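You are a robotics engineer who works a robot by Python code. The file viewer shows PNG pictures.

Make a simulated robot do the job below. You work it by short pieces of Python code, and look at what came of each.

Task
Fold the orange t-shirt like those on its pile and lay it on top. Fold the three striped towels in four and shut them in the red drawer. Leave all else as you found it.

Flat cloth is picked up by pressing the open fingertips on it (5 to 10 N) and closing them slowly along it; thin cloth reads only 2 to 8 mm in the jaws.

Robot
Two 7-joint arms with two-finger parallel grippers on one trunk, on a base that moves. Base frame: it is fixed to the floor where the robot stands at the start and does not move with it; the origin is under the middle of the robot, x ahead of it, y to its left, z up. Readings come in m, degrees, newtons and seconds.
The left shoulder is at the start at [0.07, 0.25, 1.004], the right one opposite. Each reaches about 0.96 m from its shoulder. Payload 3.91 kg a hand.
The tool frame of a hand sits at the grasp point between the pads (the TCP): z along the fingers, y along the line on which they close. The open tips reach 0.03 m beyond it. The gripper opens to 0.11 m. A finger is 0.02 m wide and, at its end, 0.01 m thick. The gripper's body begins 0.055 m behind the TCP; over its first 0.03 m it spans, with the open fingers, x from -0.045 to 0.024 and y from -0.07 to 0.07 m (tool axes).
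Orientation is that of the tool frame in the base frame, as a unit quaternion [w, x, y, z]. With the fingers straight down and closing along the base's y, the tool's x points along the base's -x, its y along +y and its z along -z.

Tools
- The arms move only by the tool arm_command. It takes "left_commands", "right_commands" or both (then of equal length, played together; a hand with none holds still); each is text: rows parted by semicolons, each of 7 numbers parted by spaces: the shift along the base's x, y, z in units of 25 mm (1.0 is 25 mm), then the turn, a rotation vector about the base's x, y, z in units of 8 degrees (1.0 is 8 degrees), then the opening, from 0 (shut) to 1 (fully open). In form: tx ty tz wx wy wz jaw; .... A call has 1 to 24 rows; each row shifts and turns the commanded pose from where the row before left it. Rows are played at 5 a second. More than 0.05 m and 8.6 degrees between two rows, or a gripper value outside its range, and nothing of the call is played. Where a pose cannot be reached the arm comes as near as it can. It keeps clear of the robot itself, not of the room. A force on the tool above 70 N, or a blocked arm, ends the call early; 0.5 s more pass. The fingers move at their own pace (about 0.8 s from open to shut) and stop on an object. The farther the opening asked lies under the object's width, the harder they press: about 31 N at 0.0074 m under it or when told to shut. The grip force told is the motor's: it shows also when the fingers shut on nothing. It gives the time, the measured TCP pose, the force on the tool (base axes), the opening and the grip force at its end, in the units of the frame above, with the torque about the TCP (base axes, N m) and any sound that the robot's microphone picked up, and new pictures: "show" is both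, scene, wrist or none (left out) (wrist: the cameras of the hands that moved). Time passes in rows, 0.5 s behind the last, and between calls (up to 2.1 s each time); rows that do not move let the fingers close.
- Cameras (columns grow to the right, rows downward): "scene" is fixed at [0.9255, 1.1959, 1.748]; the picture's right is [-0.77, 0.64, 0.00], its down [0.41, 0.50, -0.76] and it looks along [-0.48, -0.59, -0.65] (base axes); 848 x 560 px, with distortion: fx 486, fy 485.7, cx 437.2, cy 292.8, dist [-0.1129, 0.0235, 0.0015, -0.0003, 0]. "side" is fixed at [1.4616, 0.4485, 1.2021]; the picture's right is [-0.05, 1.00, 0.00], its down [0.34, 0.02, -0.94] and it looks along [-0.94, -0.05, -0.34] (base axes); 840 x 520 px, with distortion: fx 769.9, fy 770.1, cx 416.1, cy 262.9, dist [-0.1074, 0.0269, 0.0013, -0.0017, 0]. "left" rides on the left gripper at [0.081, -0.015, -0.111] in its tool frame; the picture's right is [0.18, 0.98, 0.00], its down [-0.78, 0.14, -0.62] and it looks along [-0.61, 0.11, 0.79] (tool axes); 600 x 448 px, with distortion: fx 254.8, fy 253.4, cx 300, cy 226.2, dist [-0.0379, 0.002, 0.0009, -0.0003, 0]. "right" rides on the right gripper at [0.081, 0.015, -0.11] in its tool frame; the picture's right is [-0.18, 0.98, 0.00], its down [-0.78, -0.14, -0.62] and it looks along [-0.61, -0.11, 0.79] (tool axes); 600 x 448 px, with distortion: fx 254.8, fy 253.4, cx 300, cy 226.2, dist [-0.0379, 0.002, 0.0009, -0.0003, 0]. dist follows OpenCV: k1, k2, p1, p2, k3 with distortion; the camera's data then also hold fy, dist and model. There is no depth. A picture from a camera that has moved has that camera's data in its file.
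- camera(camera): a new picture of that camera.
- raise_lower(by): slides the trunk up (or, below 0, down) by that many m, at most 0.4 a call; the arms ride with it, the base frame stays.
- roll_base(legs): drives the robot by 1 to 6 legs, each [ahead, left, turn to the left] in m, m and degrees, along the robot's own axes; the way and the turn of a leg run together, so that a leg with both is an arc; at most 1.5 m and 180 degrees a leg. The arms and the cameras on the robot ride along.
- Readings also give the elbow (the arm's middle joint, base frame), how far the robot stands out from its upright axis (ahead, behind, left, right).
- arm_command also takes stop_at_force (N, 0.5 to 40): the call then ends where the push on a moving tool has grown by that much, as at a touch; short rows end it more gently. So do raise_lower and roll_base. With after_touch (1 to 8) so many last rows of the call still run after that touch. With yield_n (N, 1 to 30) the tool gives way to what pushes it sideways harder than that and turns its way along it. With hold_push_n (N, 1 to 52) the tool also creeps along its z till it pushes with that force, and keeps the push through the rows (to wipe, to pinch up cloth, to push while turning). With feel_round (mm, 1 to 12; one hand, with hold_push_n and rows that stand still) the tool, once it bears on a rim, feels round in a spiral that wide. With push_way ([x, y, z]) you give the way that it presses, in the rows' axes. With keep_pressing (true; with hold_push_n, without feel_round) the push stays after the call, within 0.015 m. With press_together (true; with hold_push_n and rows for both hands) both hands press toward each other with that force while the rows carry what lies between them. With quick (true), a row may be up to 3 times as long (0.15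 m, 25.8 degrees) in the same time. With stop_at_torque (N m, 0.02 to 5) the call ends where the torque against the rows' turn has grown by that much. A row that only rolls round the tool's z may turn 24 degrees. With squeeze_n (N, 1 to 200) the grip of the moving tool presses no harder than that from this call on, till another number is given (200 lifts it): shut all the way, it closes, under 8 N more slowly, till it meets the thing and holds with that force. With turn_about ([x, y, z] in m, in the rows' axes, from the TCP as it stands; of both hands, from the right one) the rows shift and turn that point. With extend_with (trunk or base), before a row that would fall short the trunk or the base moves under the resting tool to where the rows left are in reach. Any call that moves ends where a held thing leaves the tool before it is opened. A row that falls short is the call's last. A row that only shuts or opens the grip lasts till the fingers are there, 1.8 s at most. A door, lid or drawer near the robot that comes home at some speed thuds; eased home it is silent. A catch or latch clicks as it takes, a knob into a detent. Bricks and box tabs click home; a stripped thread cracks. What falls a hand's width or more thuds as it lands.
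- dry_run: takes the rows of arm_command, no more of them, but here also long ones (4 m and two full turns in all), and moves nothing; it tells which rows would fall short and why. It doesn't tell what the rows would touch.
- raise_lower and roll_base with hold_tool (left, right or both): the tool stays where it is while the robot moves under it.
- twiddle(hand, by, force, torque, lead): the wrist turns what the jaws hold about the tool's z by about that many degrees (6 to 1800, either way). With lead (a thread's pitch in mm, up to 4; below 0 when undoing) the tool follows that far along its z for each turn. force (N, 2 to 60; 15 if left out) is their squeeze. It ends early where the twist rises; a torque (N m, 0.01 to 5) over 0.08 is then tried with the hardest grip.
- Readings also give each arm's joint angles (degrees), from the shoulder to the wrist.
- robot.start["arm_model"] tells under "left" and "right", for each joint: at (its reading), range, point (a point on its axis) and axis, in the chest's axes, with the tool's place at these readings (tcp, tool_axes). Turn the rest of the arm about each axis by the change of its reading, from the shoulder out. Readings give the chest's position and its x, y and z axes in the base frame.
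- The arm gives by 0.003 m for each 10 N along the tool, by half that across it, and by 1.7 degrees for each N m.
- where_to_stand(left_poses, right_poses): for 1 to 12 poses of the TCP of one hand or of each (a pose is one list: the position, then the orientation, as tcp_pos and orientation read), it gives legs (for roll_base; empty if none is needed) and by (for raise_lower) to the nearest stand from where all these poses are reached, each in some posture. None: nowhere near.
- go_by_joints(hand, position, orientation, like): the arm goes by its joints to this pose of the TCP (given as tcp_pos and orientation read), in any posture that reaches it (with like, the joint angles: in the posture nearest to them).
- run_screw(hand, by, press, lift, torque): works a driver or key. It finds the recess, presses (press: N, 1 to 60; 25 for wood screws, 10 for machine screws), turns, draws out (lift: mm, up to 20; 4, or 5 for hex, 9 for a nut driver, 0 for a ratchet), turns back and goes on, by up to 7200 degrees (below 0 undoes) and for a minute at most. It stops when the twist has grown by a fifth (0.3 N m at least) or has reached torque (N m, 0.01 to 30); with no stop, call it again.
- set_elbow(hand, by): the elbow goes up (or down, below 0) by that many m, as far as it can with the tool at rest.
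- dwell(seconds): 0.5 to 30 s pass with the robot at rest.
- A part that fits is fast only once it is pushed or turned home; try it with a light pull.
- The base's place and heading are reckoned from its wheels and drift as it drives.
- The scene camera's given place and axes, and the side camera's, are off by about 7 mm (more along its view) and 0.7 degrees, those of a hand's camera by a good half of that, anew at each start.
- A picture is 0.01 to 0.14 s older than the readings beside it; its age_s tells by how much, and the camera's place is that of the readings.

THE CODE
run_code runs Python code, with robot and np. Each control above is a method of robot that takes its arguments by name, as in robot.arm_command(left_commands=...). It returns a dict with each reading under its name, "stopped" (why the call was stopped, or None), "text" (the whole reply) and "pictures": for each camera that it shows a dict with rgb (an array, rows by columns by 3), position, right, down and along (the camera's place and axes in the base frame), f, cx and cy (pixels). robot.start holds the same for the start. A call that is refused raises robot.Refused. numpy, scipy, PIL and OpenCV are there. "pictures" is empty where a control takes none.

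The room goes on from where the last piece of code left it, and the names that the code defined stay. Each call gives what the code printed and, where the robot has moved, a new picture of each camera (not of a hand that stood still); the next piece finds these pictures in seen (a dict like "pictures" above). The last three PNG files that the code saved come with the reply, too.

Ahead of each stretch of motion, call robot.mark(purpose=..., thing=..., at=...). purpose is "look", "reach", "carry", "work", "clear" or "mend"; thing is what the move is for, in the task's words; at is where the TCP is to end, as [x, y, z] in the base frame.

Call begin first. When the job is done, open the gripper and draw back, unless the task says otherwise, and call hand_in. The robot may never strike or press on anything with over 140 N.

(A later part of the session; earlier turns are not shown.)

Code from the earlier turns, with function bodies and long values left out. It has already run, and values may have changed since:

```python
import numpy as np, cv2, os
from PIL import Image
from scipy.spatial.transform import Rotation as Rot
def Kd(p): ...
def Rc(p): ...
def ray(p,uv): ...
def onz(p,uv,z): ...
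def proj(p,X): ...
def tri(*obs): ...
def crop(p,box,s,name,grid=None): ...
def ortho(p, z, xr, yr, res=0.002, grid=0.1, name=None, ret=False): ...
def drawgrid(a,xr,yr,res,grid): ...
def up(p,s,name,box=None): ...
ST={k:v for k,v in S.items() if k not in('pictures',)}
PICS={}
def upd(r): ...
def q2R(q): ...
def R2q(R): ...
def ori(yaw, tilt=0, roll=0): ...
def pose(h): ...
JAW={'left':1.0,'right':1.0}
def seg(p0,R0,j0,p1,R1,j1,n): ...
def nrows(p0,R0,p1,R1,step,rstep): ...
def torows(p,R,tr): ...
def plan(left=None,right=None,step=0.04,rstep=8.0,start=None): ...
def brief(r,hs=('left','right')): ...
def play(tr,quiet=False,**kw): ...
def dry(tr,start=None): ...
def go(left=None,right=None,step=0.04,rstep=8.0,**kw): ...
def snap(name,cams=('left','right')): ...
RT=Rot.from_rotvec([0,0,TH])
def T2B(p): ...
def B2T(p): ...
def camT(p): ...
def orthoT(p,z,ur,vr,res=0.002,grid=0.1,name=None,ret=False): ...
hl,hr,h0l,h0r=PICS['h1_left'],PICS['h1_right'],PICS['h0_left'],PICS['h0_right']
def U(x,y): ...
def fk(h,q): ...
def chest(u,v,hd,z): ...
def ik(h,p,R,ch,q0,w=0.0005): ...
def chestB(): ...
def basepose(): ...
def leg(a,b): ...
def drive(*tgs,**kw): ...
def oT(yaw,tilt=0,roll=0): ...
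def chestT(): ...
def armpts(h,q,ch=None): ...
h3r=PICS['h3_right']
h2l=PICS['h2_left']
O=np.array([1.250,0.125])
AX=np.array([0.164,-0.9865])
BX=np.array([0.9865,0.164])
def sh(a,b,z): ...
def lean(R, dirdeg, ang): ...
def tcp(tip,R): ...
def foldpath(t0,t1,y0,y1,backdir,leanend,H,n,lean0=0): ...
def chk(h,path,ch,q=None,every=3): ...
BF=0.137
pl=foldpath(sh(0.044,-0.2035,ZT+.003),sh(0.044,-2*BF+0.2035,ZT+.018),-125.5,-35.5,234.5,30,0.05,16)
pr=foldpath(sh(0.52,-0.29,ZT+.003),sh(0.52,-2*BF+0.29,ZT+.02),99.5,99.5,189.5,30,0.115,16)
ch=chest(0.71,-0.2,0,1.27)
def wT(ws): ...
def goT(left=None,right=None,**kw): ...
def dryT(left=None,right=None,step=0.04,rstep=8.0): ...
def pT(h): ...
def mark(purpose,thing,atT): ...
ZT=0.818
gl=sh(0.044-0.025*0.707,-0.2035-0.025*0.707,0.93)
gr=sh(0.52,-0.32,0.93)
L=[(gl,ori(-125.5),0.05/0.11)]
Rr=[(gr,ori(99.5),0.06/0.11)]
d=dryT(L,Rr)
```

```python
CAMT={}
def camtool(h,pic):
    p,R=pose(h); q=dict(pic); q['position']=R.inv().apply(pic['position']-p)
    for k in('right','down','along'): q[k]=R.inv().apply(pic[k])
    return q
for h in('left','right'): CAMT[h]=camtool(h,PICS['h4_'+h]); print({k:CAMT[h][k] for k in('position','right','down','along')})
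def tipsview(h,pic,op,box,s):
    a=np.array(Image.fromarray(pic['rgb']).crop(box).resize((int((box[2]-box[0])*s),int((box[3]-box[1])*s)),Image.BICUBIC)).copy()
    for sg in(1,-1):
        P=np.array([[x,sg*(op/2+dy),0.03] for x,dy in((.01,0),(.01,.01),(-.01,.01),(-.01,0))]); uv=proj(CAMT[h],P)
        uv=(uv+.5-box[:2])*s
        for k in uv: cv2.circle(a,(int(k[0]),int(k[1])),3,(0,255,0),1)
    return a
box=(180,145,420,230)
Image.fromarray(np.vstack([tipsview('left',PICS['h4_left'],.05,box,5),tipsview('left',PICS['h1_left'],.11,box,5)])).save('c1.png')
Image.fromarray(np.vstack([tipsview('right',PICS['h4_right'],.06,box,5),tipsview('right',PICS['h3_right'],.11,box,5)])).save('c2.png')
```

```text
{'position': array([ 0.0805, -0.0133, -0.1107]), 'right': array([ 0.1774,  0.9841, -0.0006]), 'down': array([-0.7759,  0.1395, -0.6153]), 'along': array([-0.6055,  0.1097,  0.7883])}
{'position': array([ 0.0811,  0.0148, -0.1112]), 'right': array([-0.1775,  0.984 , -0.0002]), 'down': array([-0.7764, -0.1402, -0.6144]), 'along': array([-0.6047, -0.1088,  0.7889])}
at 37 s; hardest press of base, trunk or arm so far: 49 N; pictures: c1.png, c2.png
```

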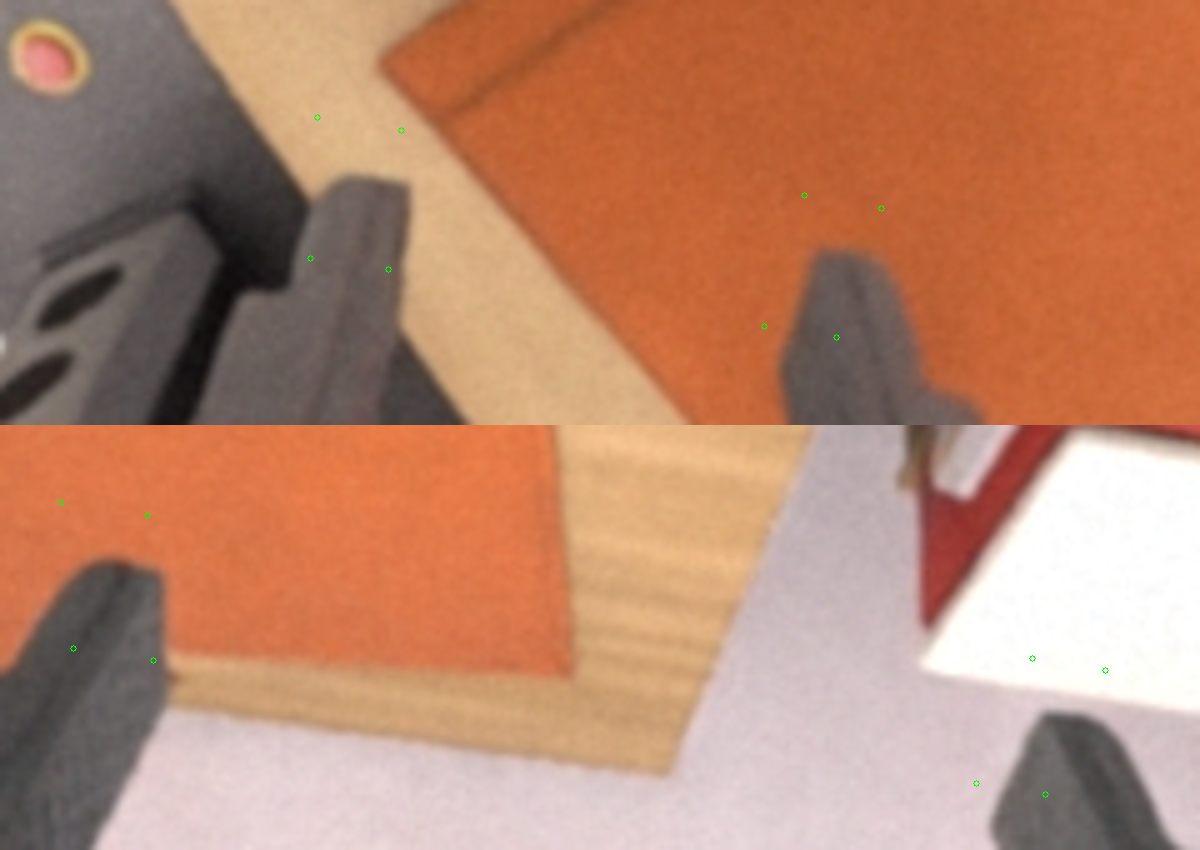

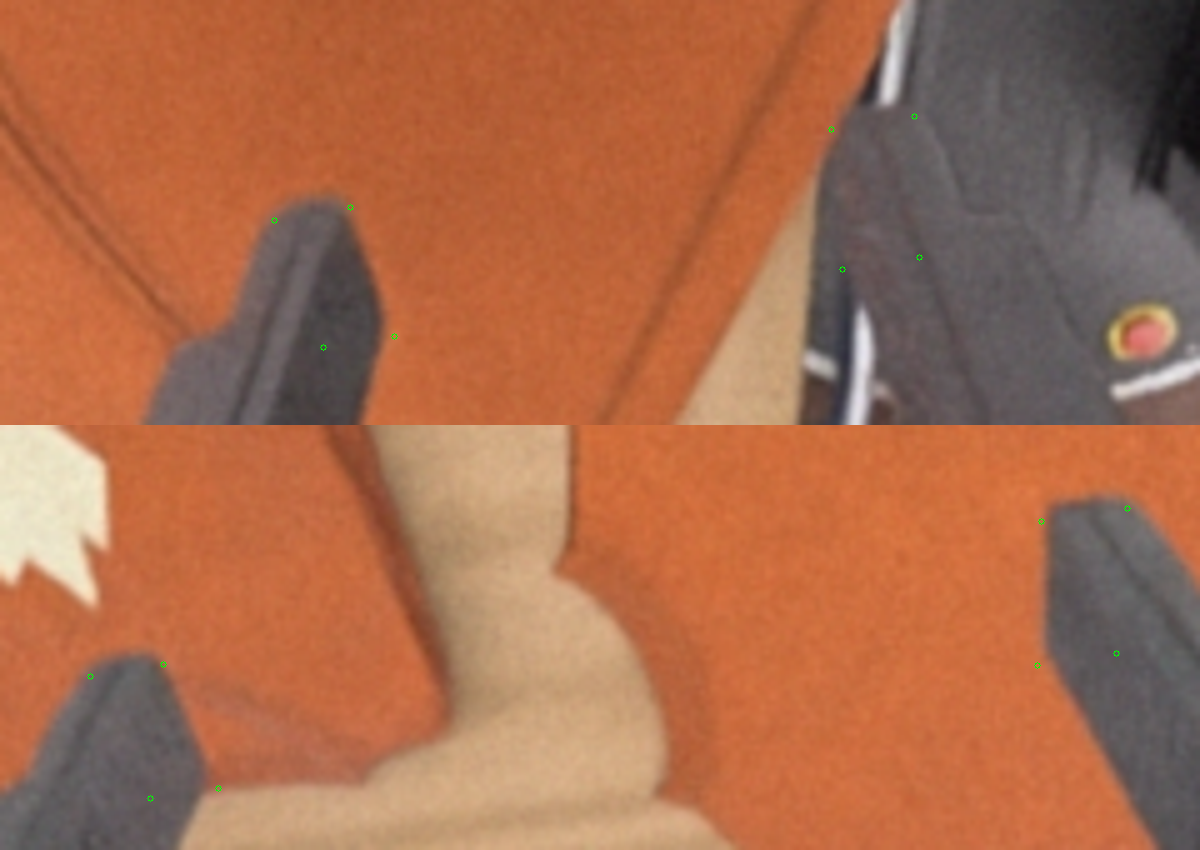

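```python
def still(n,j): return '; '.join([f'0 0 0 0 0 0 {j:.4f}']*n)
def press(hs,n=7,f=7):
    r=upd(robot.arm_command(**{h+'_commands':still(n,JAW[h]) for h in hs},hold_push_n=f)); brief(r,hs); return r
C=np.array([0.999,0.078]); dg=(AX+BX)/np.sqrt(2)
gl=np.r_[C+0.04*dg,0.862]; gr=np.array([1.025,-0.44,0.862])
mark('reach','orange t-shirt',gl)
goT([(gl,ori(-125.5),0.06/0.11)],[(gr,ori(99.5),0.06/0.11)],step=0.02)
r=press(('left','right'),8)
print(r['text']); print(pT('left')[0],pT('right')[0])
```

```text
t=38.8 stopped=None
  left: p=[1.0021, 0.253, 0.8612] F=[0.2, 0.2, 0.3] open=0.06 grip=0.1 elbow=[0.8569, 0.5742, 1.169] q=[59.8, 62.9, -102.8, 135.1, 50.8, -73.5, -45.8]
  right: p=[1.0901, -0.2348, 0.8609] F=[-0.7, 0.4, 0.2] open=0.06 grip=0.0 elbow=[1.1061, -0.5849, 1.174] q=[64.1, 60.3, -109.0, 136.2, 49.2, -72.9, -15.1]
  err left [ 0.0004  0.0007 -0.0008] 0.2
  err right [-0.0004 -0.0004 -0.0011] 0.4
t=40.5 stopped=None
  left: p=[1.0017, 0.2528, 0.8518] F=[-1.1, 0.2, 5.3] open=0.06 grip=0.1 elbow=[0.8591, 0.572, 1.1639] q=[58.8, 62.3, -103.2, 133.9, 49.9, -72.8, -45.9]
  right: p=[1.0903, -0.2346, 0.854] F=[-1.5, -0.9, 8.0] open=0.06 grip=0.1 elbow=[1.1069, -0.5831, 1.17] q=[63.4, 59.8, -109.1, 135.2, 48.6, -72.4, -15.2]
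clock: 40.5
left_tcp_pos: [1.0017, 0.2528, 0.8518]
left_orientation: [-0.001, 0.841, 0.542, -0.002]
left_contact_force: [-1.1, 0.2, 5.3]
left_mean force: [-0.14, 0.33, 2.78]
left_moment: [0.07, 0.06, 0.01]
left_opening: 0.06
left_gripper_force: 0.1
left_joint angles: [58.8, 62.3, -103.2, 133.9, 49.9, -72.8, -45.9]
left_elbow: [0.8591, 0.572, 1.1639]
right_tcp_pos: [1.0903, -0.2346, 0.854]
right_orientation: [0.0, 0.824, -0.567, 0.002]
right_contact_force: [-1.5, -0.9, 8.0]
right_mean force: [-0.54, 0.02, 3.58]
right_moment: [-0.02, -0.01, 0.0]
right_opening: 0.06
right_gripper_force: 0.1
right_joint angles: [63.4, 59.8, -109.1, 135.2, 48.6, -72.4, -15.2]
right_elbow: [1.1069, -0.5831, 1.17]
left joints allow a turn about the tool's z of: [140.0, -230.0]
right joints allow a turn about the tool's z of: [200.0, -170.0]
trunk travel left (down, up): [-0.709, 0.231]
robot x, y, heading: [0.7392, -0.0565, 11.4]
stands out: [0.38, 0.29, 0.67, 0.66]
chest position: [0.7392, -0.0577, 1.273]
chest axes: [[0.981, 0.1938, -0.0016], [-0.1938, 0.981, 0.0], [0.0016, 0.0003, 1.0]]
hardest press of base, trunk or arm so far: 49 N
stops so far: 2
[1.0316 0.0552 0.8518] [ 1.0247 -0.4401  0.854 ]
at 41 s; hardest press of base, trunk or arm so far: 49 N; pictures: scene, right, left, side
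```

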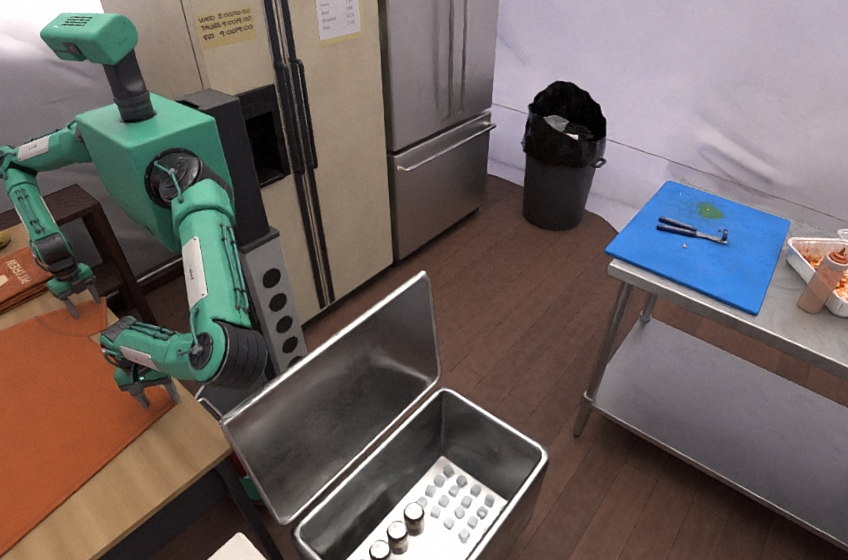

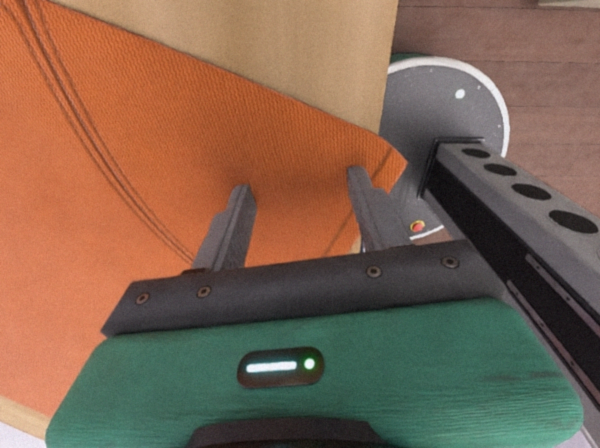

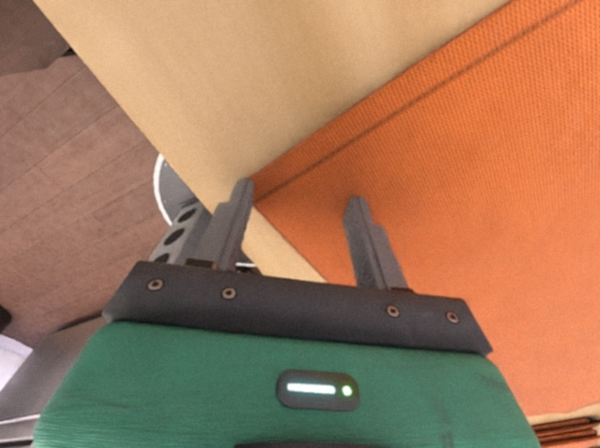

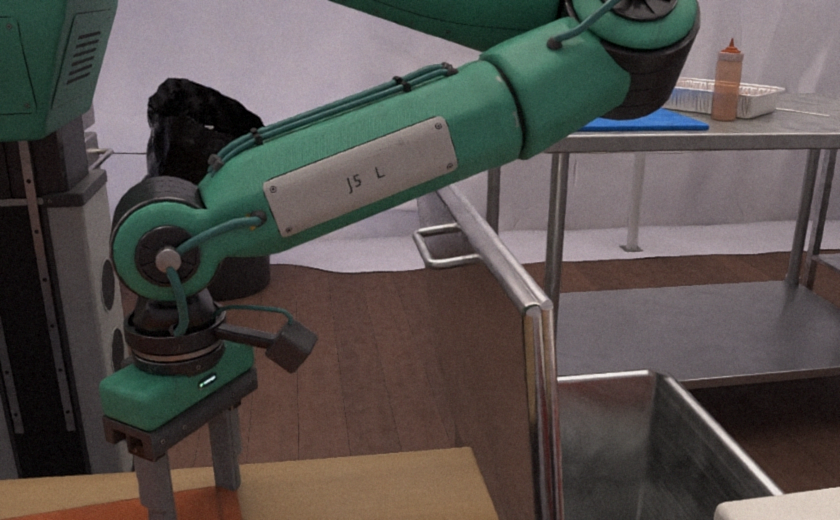

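```python
def pinch(shifts,n=9,f=7,pre=1,post=2,**kw):
    cm={}
    for h,s in shifts.items():
        d=T2B(np.r_[s[:2],0])/n/0.025; j0=JAW[h]
        rows=[f'0 0 0 0 0 0 {j0:.4f}']*pre+[f'{d[0]:.4f} {d[1]:.4f} 0 0 0 0 {j0*(1-k/n):.4f}' for k in range(1,n+1)]+['0 0 0 0 0 0 0']*post
        cm[h+'_commands']='; '.join(rows); JAW[h]=0.0
    r=upd(robot.arm_command(**cm,hold_push_n=f,**kw)); brief(r,tuple(shifts)); 
    for h in shifts: print('  T',h,pT(h)[0])
    return r
PICS['p1_left']=seen['left'];PICS['p1_right']=seen['right']
mark('work','orange t-shirt',np.r_[gl[:2]+0.03*dg,0.853])
r=pinch({'left':0.03*dg,'right':0.03*BX})
snap('p2')
Image.fromarray(np.hstack([PICS['p2_left']['rgb'][80:300,170:430],PICS['p2_right']['rgb'][80:300,170:430]])).resize((1300,550),Image.BICUBIC).save('c1.png')
```

```text
t=43.2 stopped=None
  left: p=[1.0286, 0.2399, 0.8516] F=[-1.7, 0.2, 5.6] open=0.0032 grip=31.4 elbow=[0.885, 0.5621, 1.1551] q=[59.9, 58.1, -101.6, 130.9, 52.3, -74.4, -45.7]
  right: p=[1.1174, -0.2235, 0.8541] F=[-2.8, -0.1, 8.2] open=0.0032 grip=30.9 elbow=[1.118, -0.573, 1.171] q=[64.8, 57.9, -107.3, 131.6, 52.6, -72.0, -17.7]
  T left [1.0555 0.0374 0.8516]
  T right [ 1.0535 -0.4344  0.8541]
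at 43 s; hardest press of base, trunk or arm so far: 49 N; pictures: scene, right, left, side, c1.png
```

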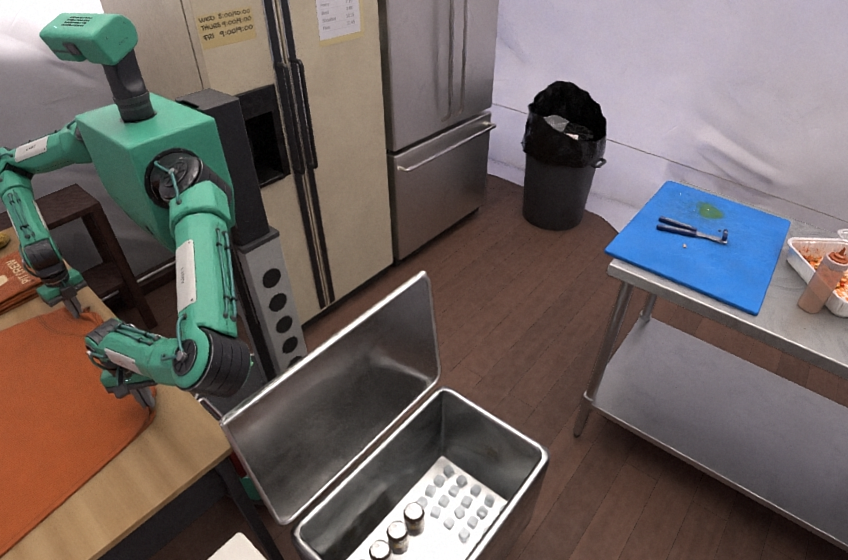

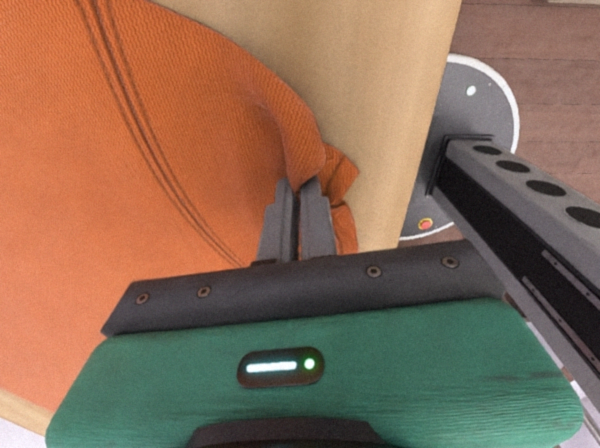

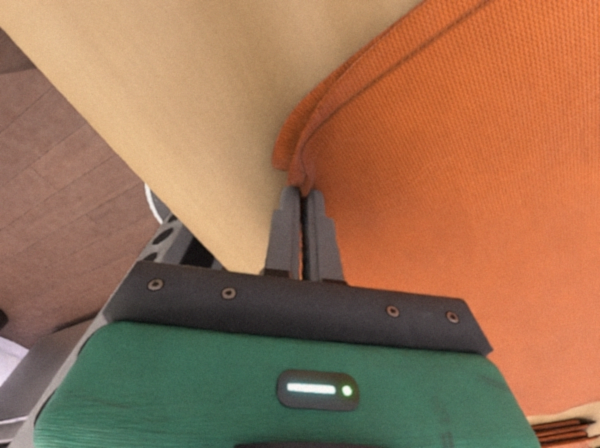

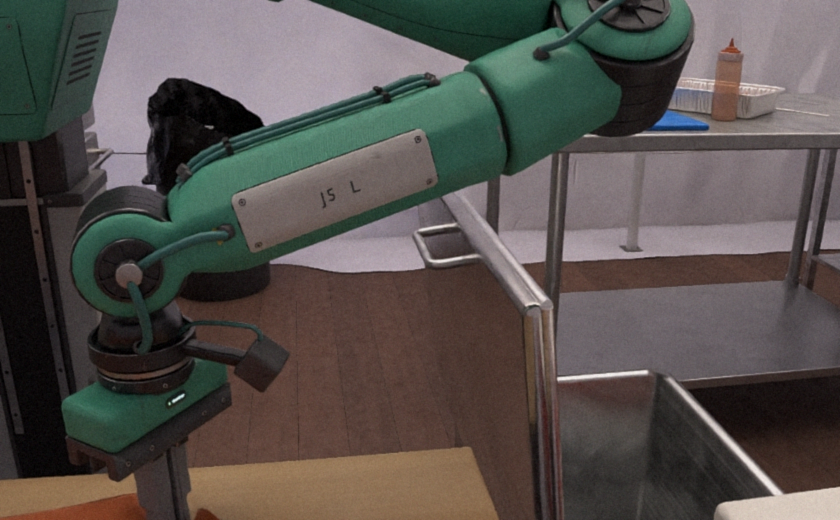

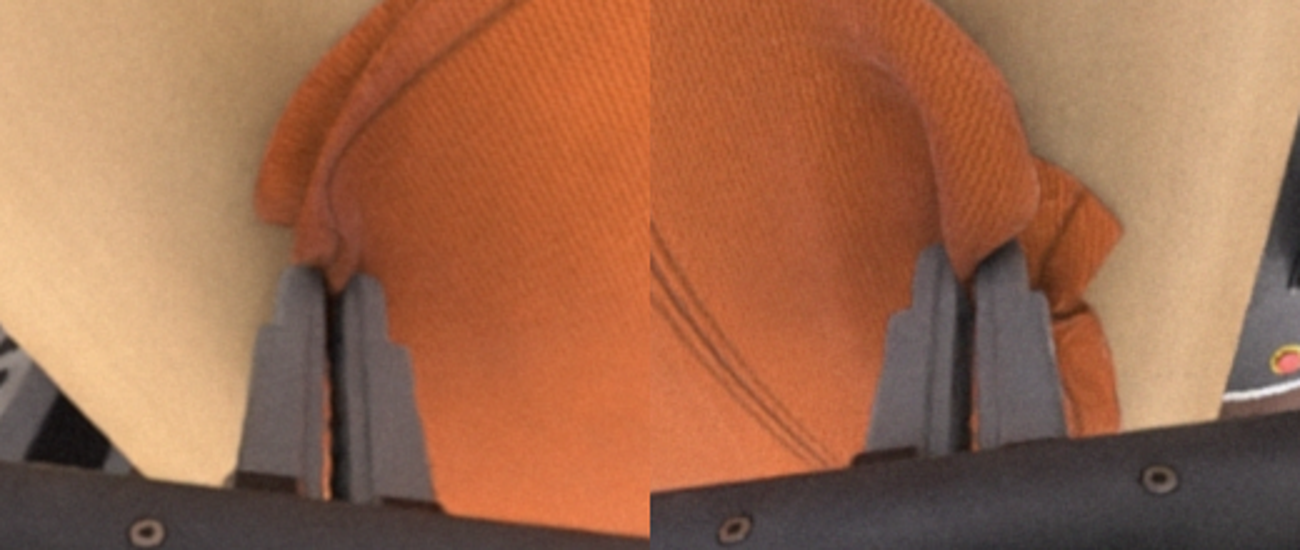

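```python
def tipT(h): p,R=pT(h); return p+0.03*R.apply([0,0,1])
def playT(left=None,right=None,**kw):
    # one row per given pose; rows that are too long are split
    return goT(left,right,step=kw.pop('step',0.048),rstep=kw.pop('rstep',8.4),**kw)
ZT=0.820
tl=tipT('left'); trr=tipT('right')
pl=foldpath(tl,tl+np.r_[0.122*BX,0.02],-125.5,-35.5,234.5,28,0.04,20)
pr=foldpath(trr,trr+np.r_[0.296*BX,0.022],99.5,99.5,189.5,28,0.105,20)
mark('work','orange t-shirt',pr[-1][0])
d=dryT(pl,pr,0.048,8.4)
if 'every row' in d['text']:
    playT(pl,pr)
    snap('f1',('left','right','scene'))
    orthoT(PICS['f1_scene'],ZT+.005,(0.9,1.5),(-0.7,0.35),0.001,0.05,'c1.png')
    orthoT(PICS['f1_left'],ZT+.005,(0.9,1.5),(-0.7,0.35),0.001,0.05,'c2.png')
    orthoT(PICS['f1_right'],ZT+.005,(0.9,1.5),(-0.7,0.35),0.001,0.05,'c3.png')
```

```text
every row is in reach
t=48.2 stopped=None
  left: p=[1.1486, 0.2967, 0.8654] F=[0.8, -1.3, 0.7] open=0.0031 grip=31.4 elbow=[0.882, 0.561, 1.151] q=[56.8, 58.1, -82.9, 101.9, 97.1, -70.3, 1.0]
  right: p=[1.4083, -0.1155, 0.8695] F=[-0.8, -0.4, 0.1] open=0.0032 grip=30.9 elbow=[1.2379, -0.3299, 1.165] q=[74.1, 19.4, -97.9, 54.2, 97.2, -95.3, -64.3]
  err left [ 0.0001  0.0011 -0.0027] 0.3
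  err right [ 0.0005 -0.0008 -0.0031] 0.5
at 48 s; hardest press of base, trunk or arm so far: 49 N; pictures: scene, right, left, side, c1.png, c2.png, c3.png
```

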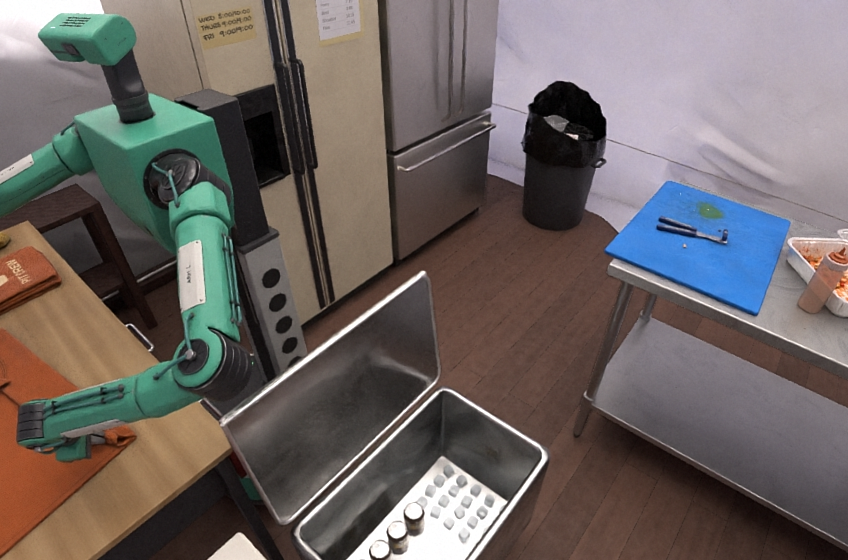

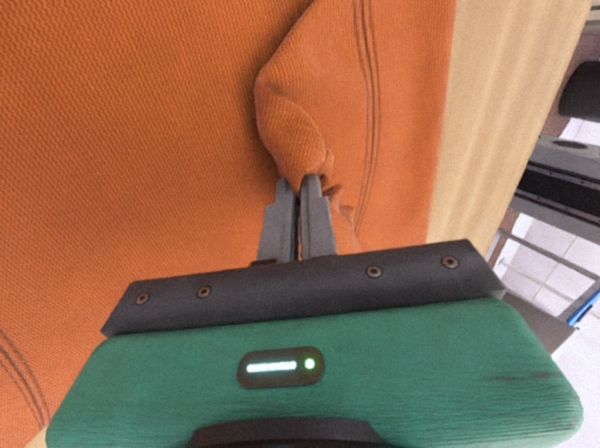

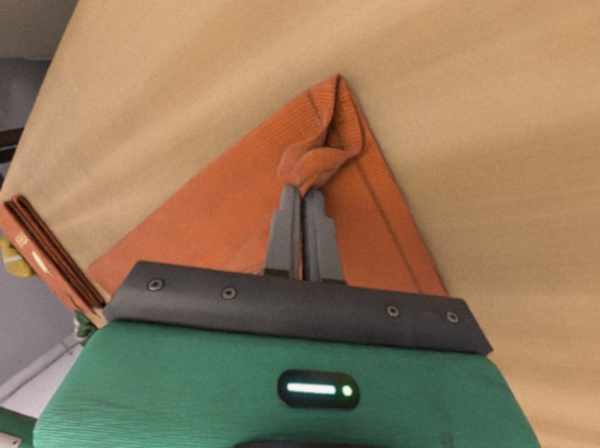

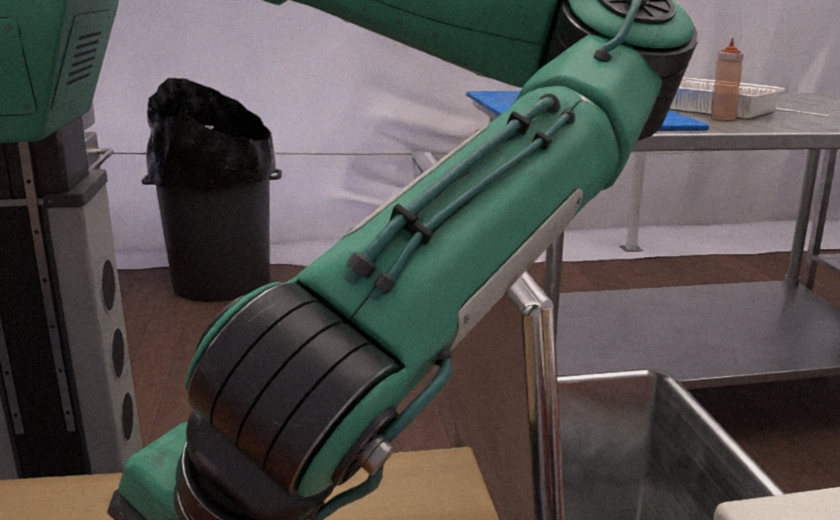

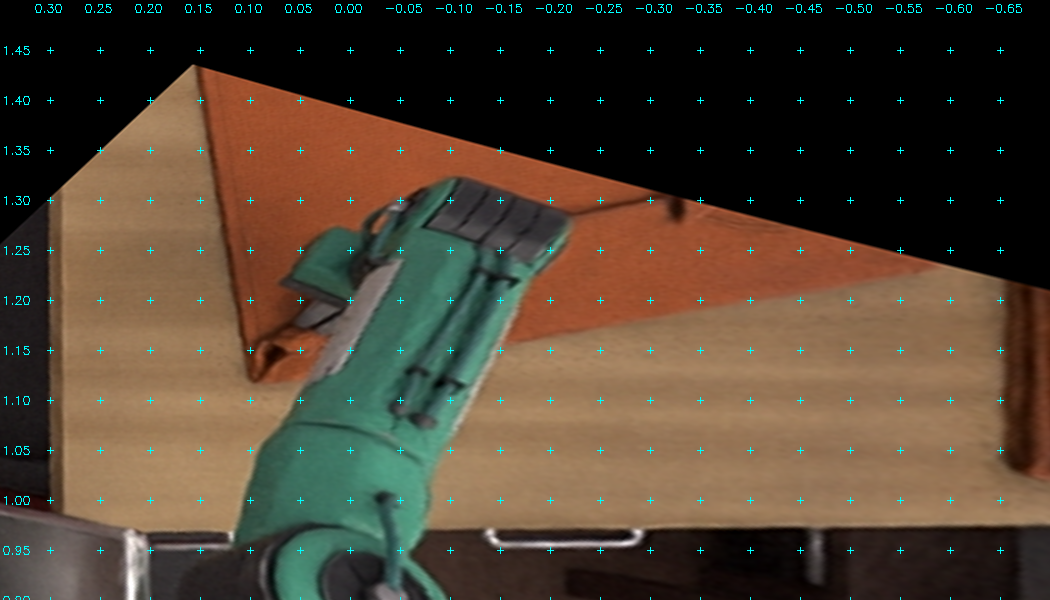

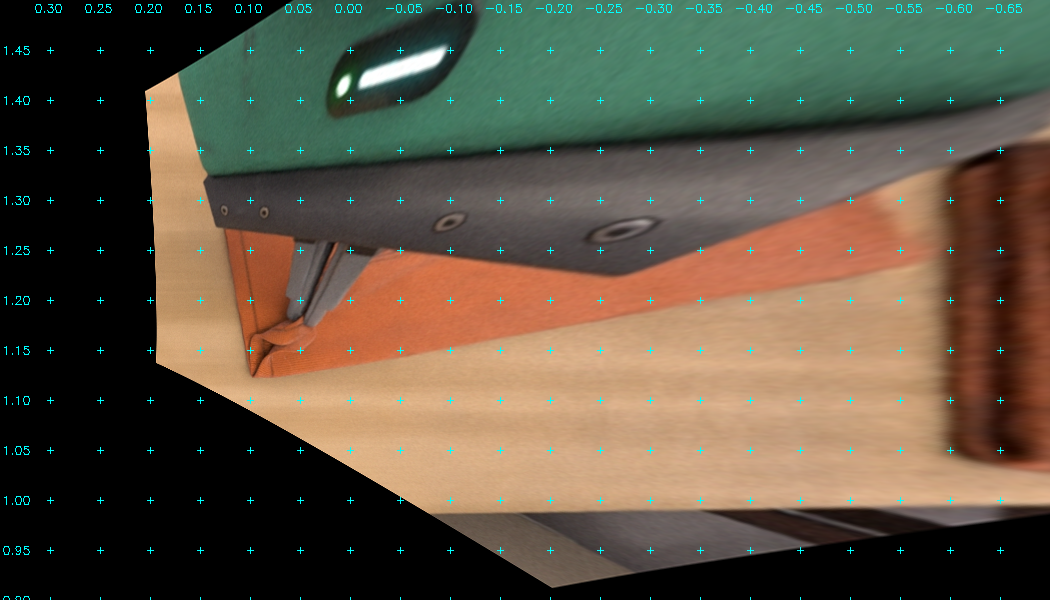

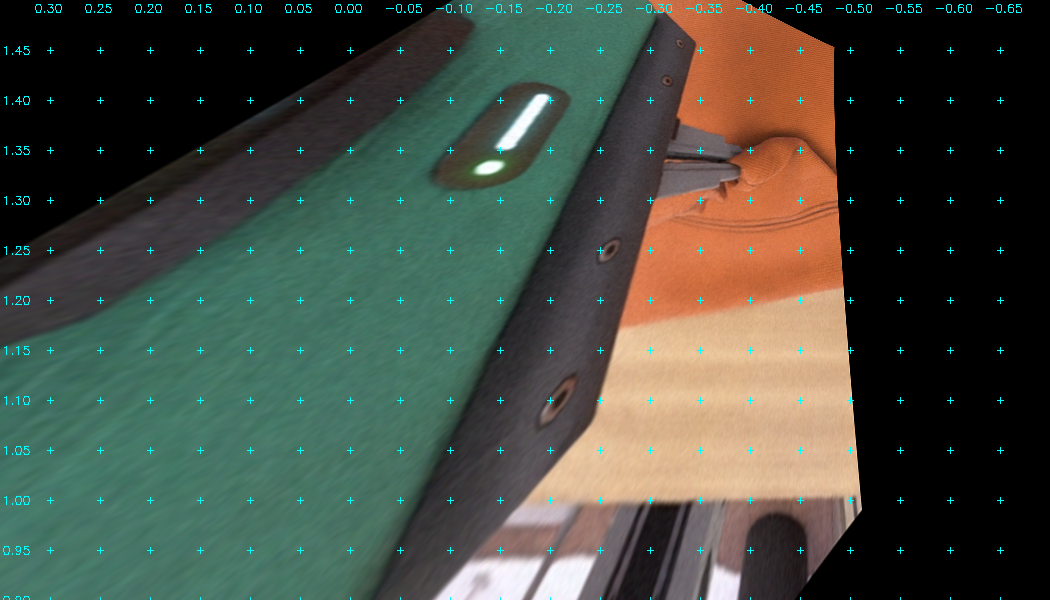

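```python
pL,RL=pT('left'); pR,RR=pT('right')
zl=RL.apply([0,0,1]); zr=RR.apply([0,0,1])
dl=-zl.copy(); dl[2]=0; dl/=np.linalg.norm(dl); dr=np.r_[BX,0]
mark('clear','orange t-shirt',pR+[0,0,0.12])
L=[(pL+dl*0.008+[0,0,.004],RL,0.15),(pL+dl*0.018+[0,0,.009],RL,0.33),(pL+dl*0.025+[0,0,.014],RL,0.4),(pL+dl*0.04+[0,0,.04],RL,0.45),([1.20,0.09,1.03],ori(-60),0.55)]
Rr=[(pR+dr*0.008+[0,0,.004],RR,0.15),(pR+dr*0.018+[0,0,.009],RR,0.33),(pR+dr*0.025+[0,0,.014],RR,0.4),(pR+dr*0.04+[0,0,.04],RR,0.45),([1.42,-0.37,1.04],ori(99.5),0.55)]
d=dryT(L,Rr)
if 'every row' in d['text']:
    goT(L,Rr)
    snap('f2',('left','right','scene'))
    orthoT(PICS['f2_left'],ZT+.005,(1.0,1.75),(-0.7,0.35),0.001,0.05,'c2.png')
    orthoT(PICS['f2_right'],ZT+.005,(1.0,1.75),(-0.7,0.35),0.001,0.05,'c3.png')
```

```text
every row is in reach
t=50.8 stopped=None
  left: p=[1.1606, 0.3198, 1.0302] F=[0.1, -0.1, 0.3] open=0.0602 grip=0.0 elbow=[0.888, 0.576, 1.2209] q=[74.8, 61.6, -79.9, 120.4, 82.0, -90.3, -1.7]
  right: p=[1.4649, -0.0895, 1.0402] F=[-0.4, 0.2, 0.1] open=0.06 grip=0.0 elbow=[1.2419, -0.3902, 1.2571] q=[87.8, 28.5, -92.1, 74.2, 89.0, -86.2, -53.9]
  err left [0.0004 0.0005 0.0002] 0.4
  err right [0.0002 0.0002 0.0002] 0.2
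at 51 s; hardest press of base, trunk or arm so far: 49 N; pictures: scene, right, left, side, c2.png, c3.png
```

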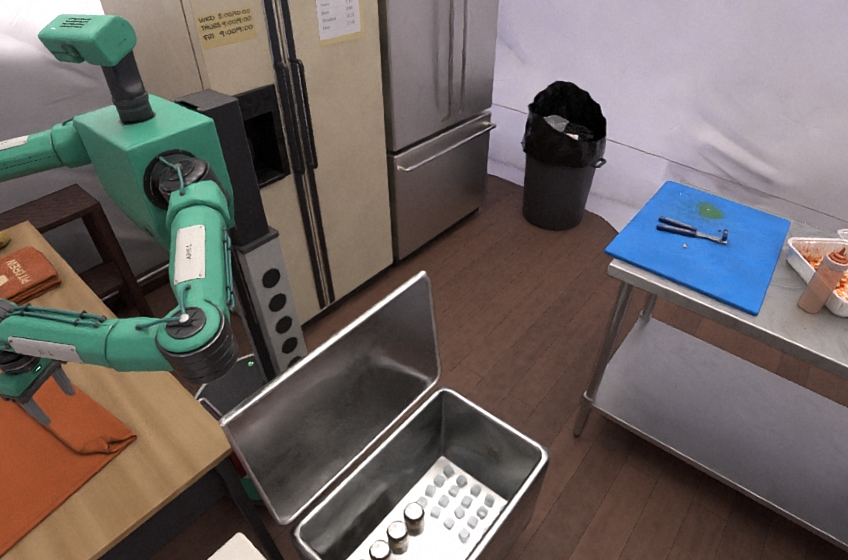

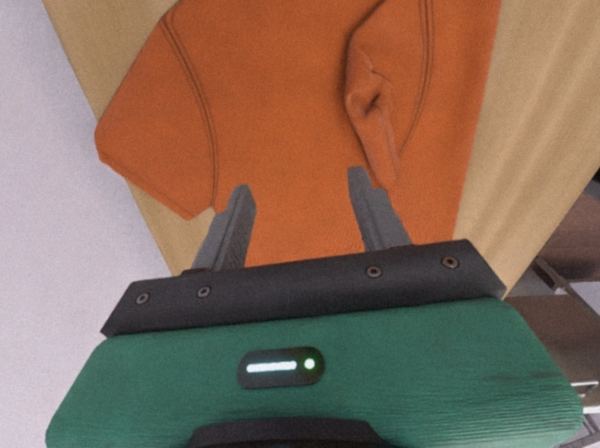

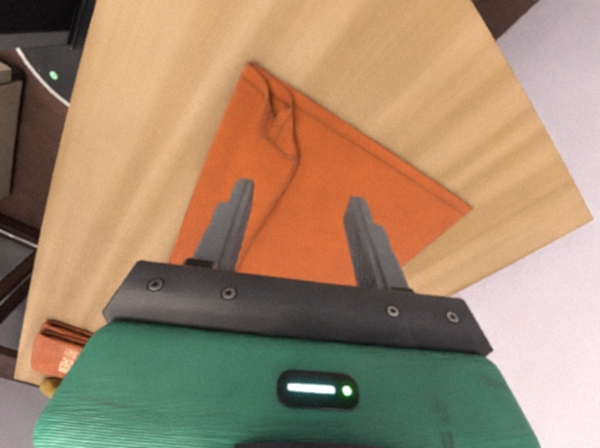

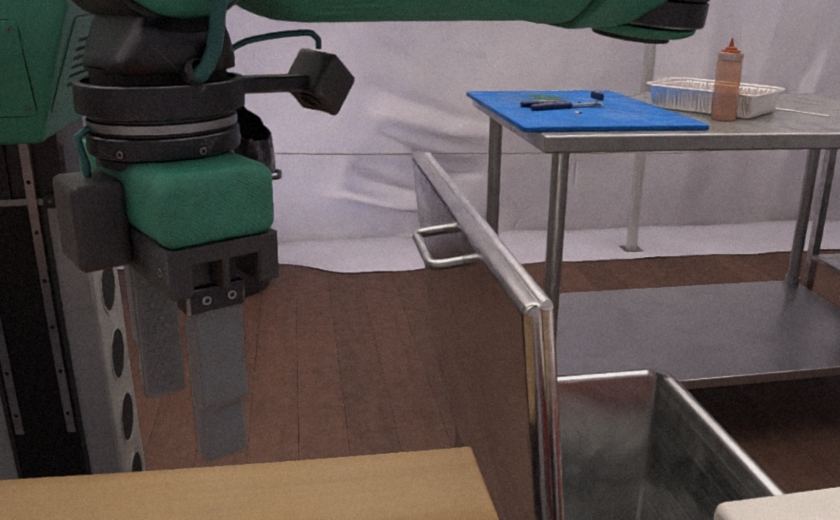

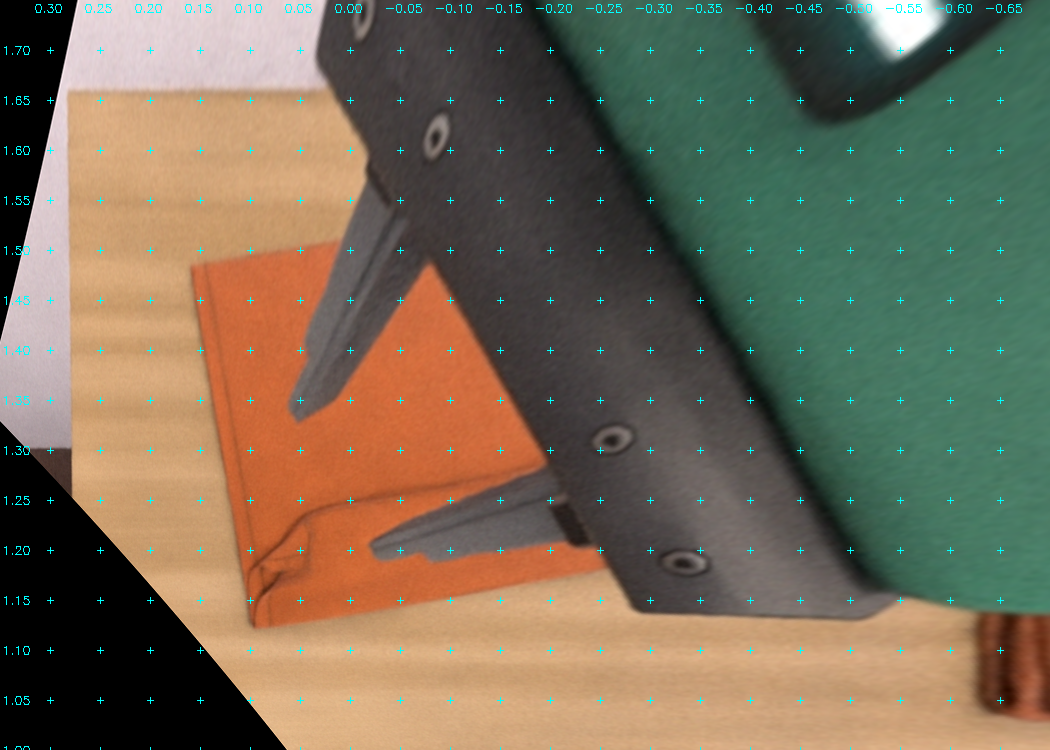

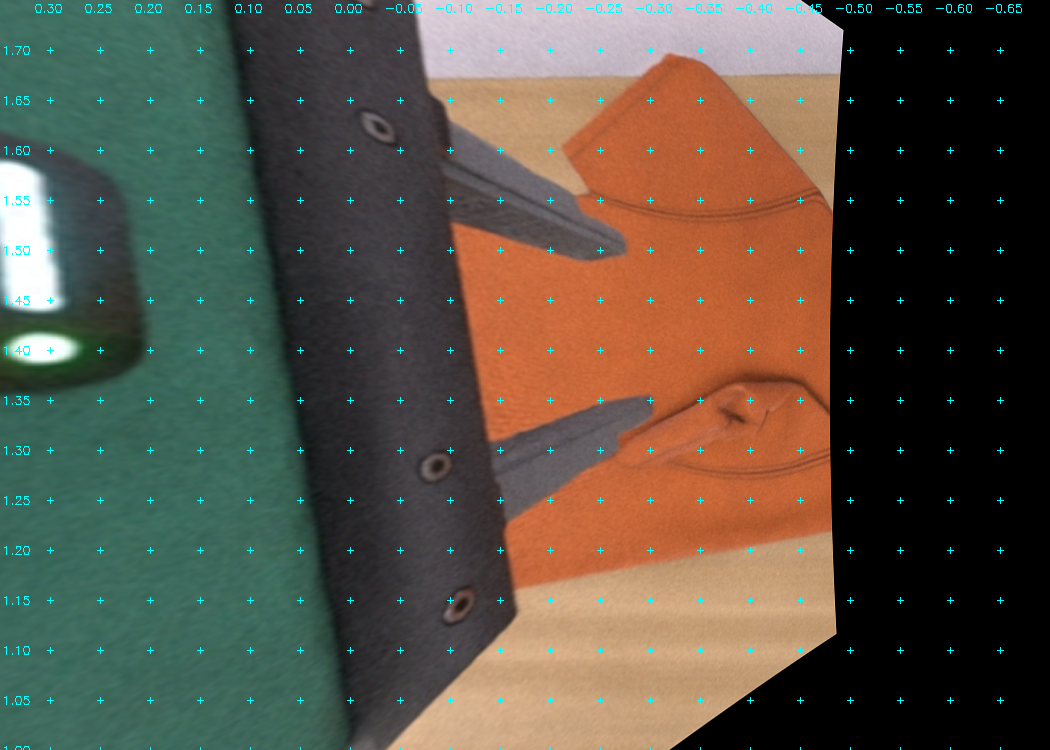

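```python
def enh(a,g=1.0):
    lab=cv2.cvtColor(a,cv2.COLOR_RGB2LAB); lab[...,0]=cv2.createCLAHE(2.5*g,(3,3)).apply(lab[...,0]); return cv2.cvtColor(lab,cv2.COLOR_LAB2RGB)
def zoom(p,box,s,e=True):
    a=np.array(Image.fromarray(p['rgb']).crop(box).resize((int((box[2]-box[0])*s),int((box[3]-box[1])*s)),Image.BICUBIC)); return enh(a) if e else a
def save(name,*ims,axis=1):
    if axis==1:
        H=max(i.shape[0] for i in ims); ims=[np.pad(i,((0,H-i.shape[0]),(0,4),(0,0))) for i in ims]
    else:
        W=max(i.shape[1] for i in ims); ims=[np.pad(i,((0,4),(0,W-i.shape[1]),(0,0))) for i in ims]
    Image.fromarray(np.concatenate(ims,axis)).save(name)
save('c1.png',zoom(PICS['f2_left'],(225,50,335,190),5),zoom(PICS['f2_right'],(320,10,450,200),4))
save('c2.png',zoom(PICS['f2_scene'],(40,390,150,480),8))
save('c3.png',zoom(PICS['f1_left'],(250,60,400,210),5))
```

```text
at 51 s; hardest press of base, trunk or arm so far: 49 N; pictures: c1.png, c2.png, c3.png
```

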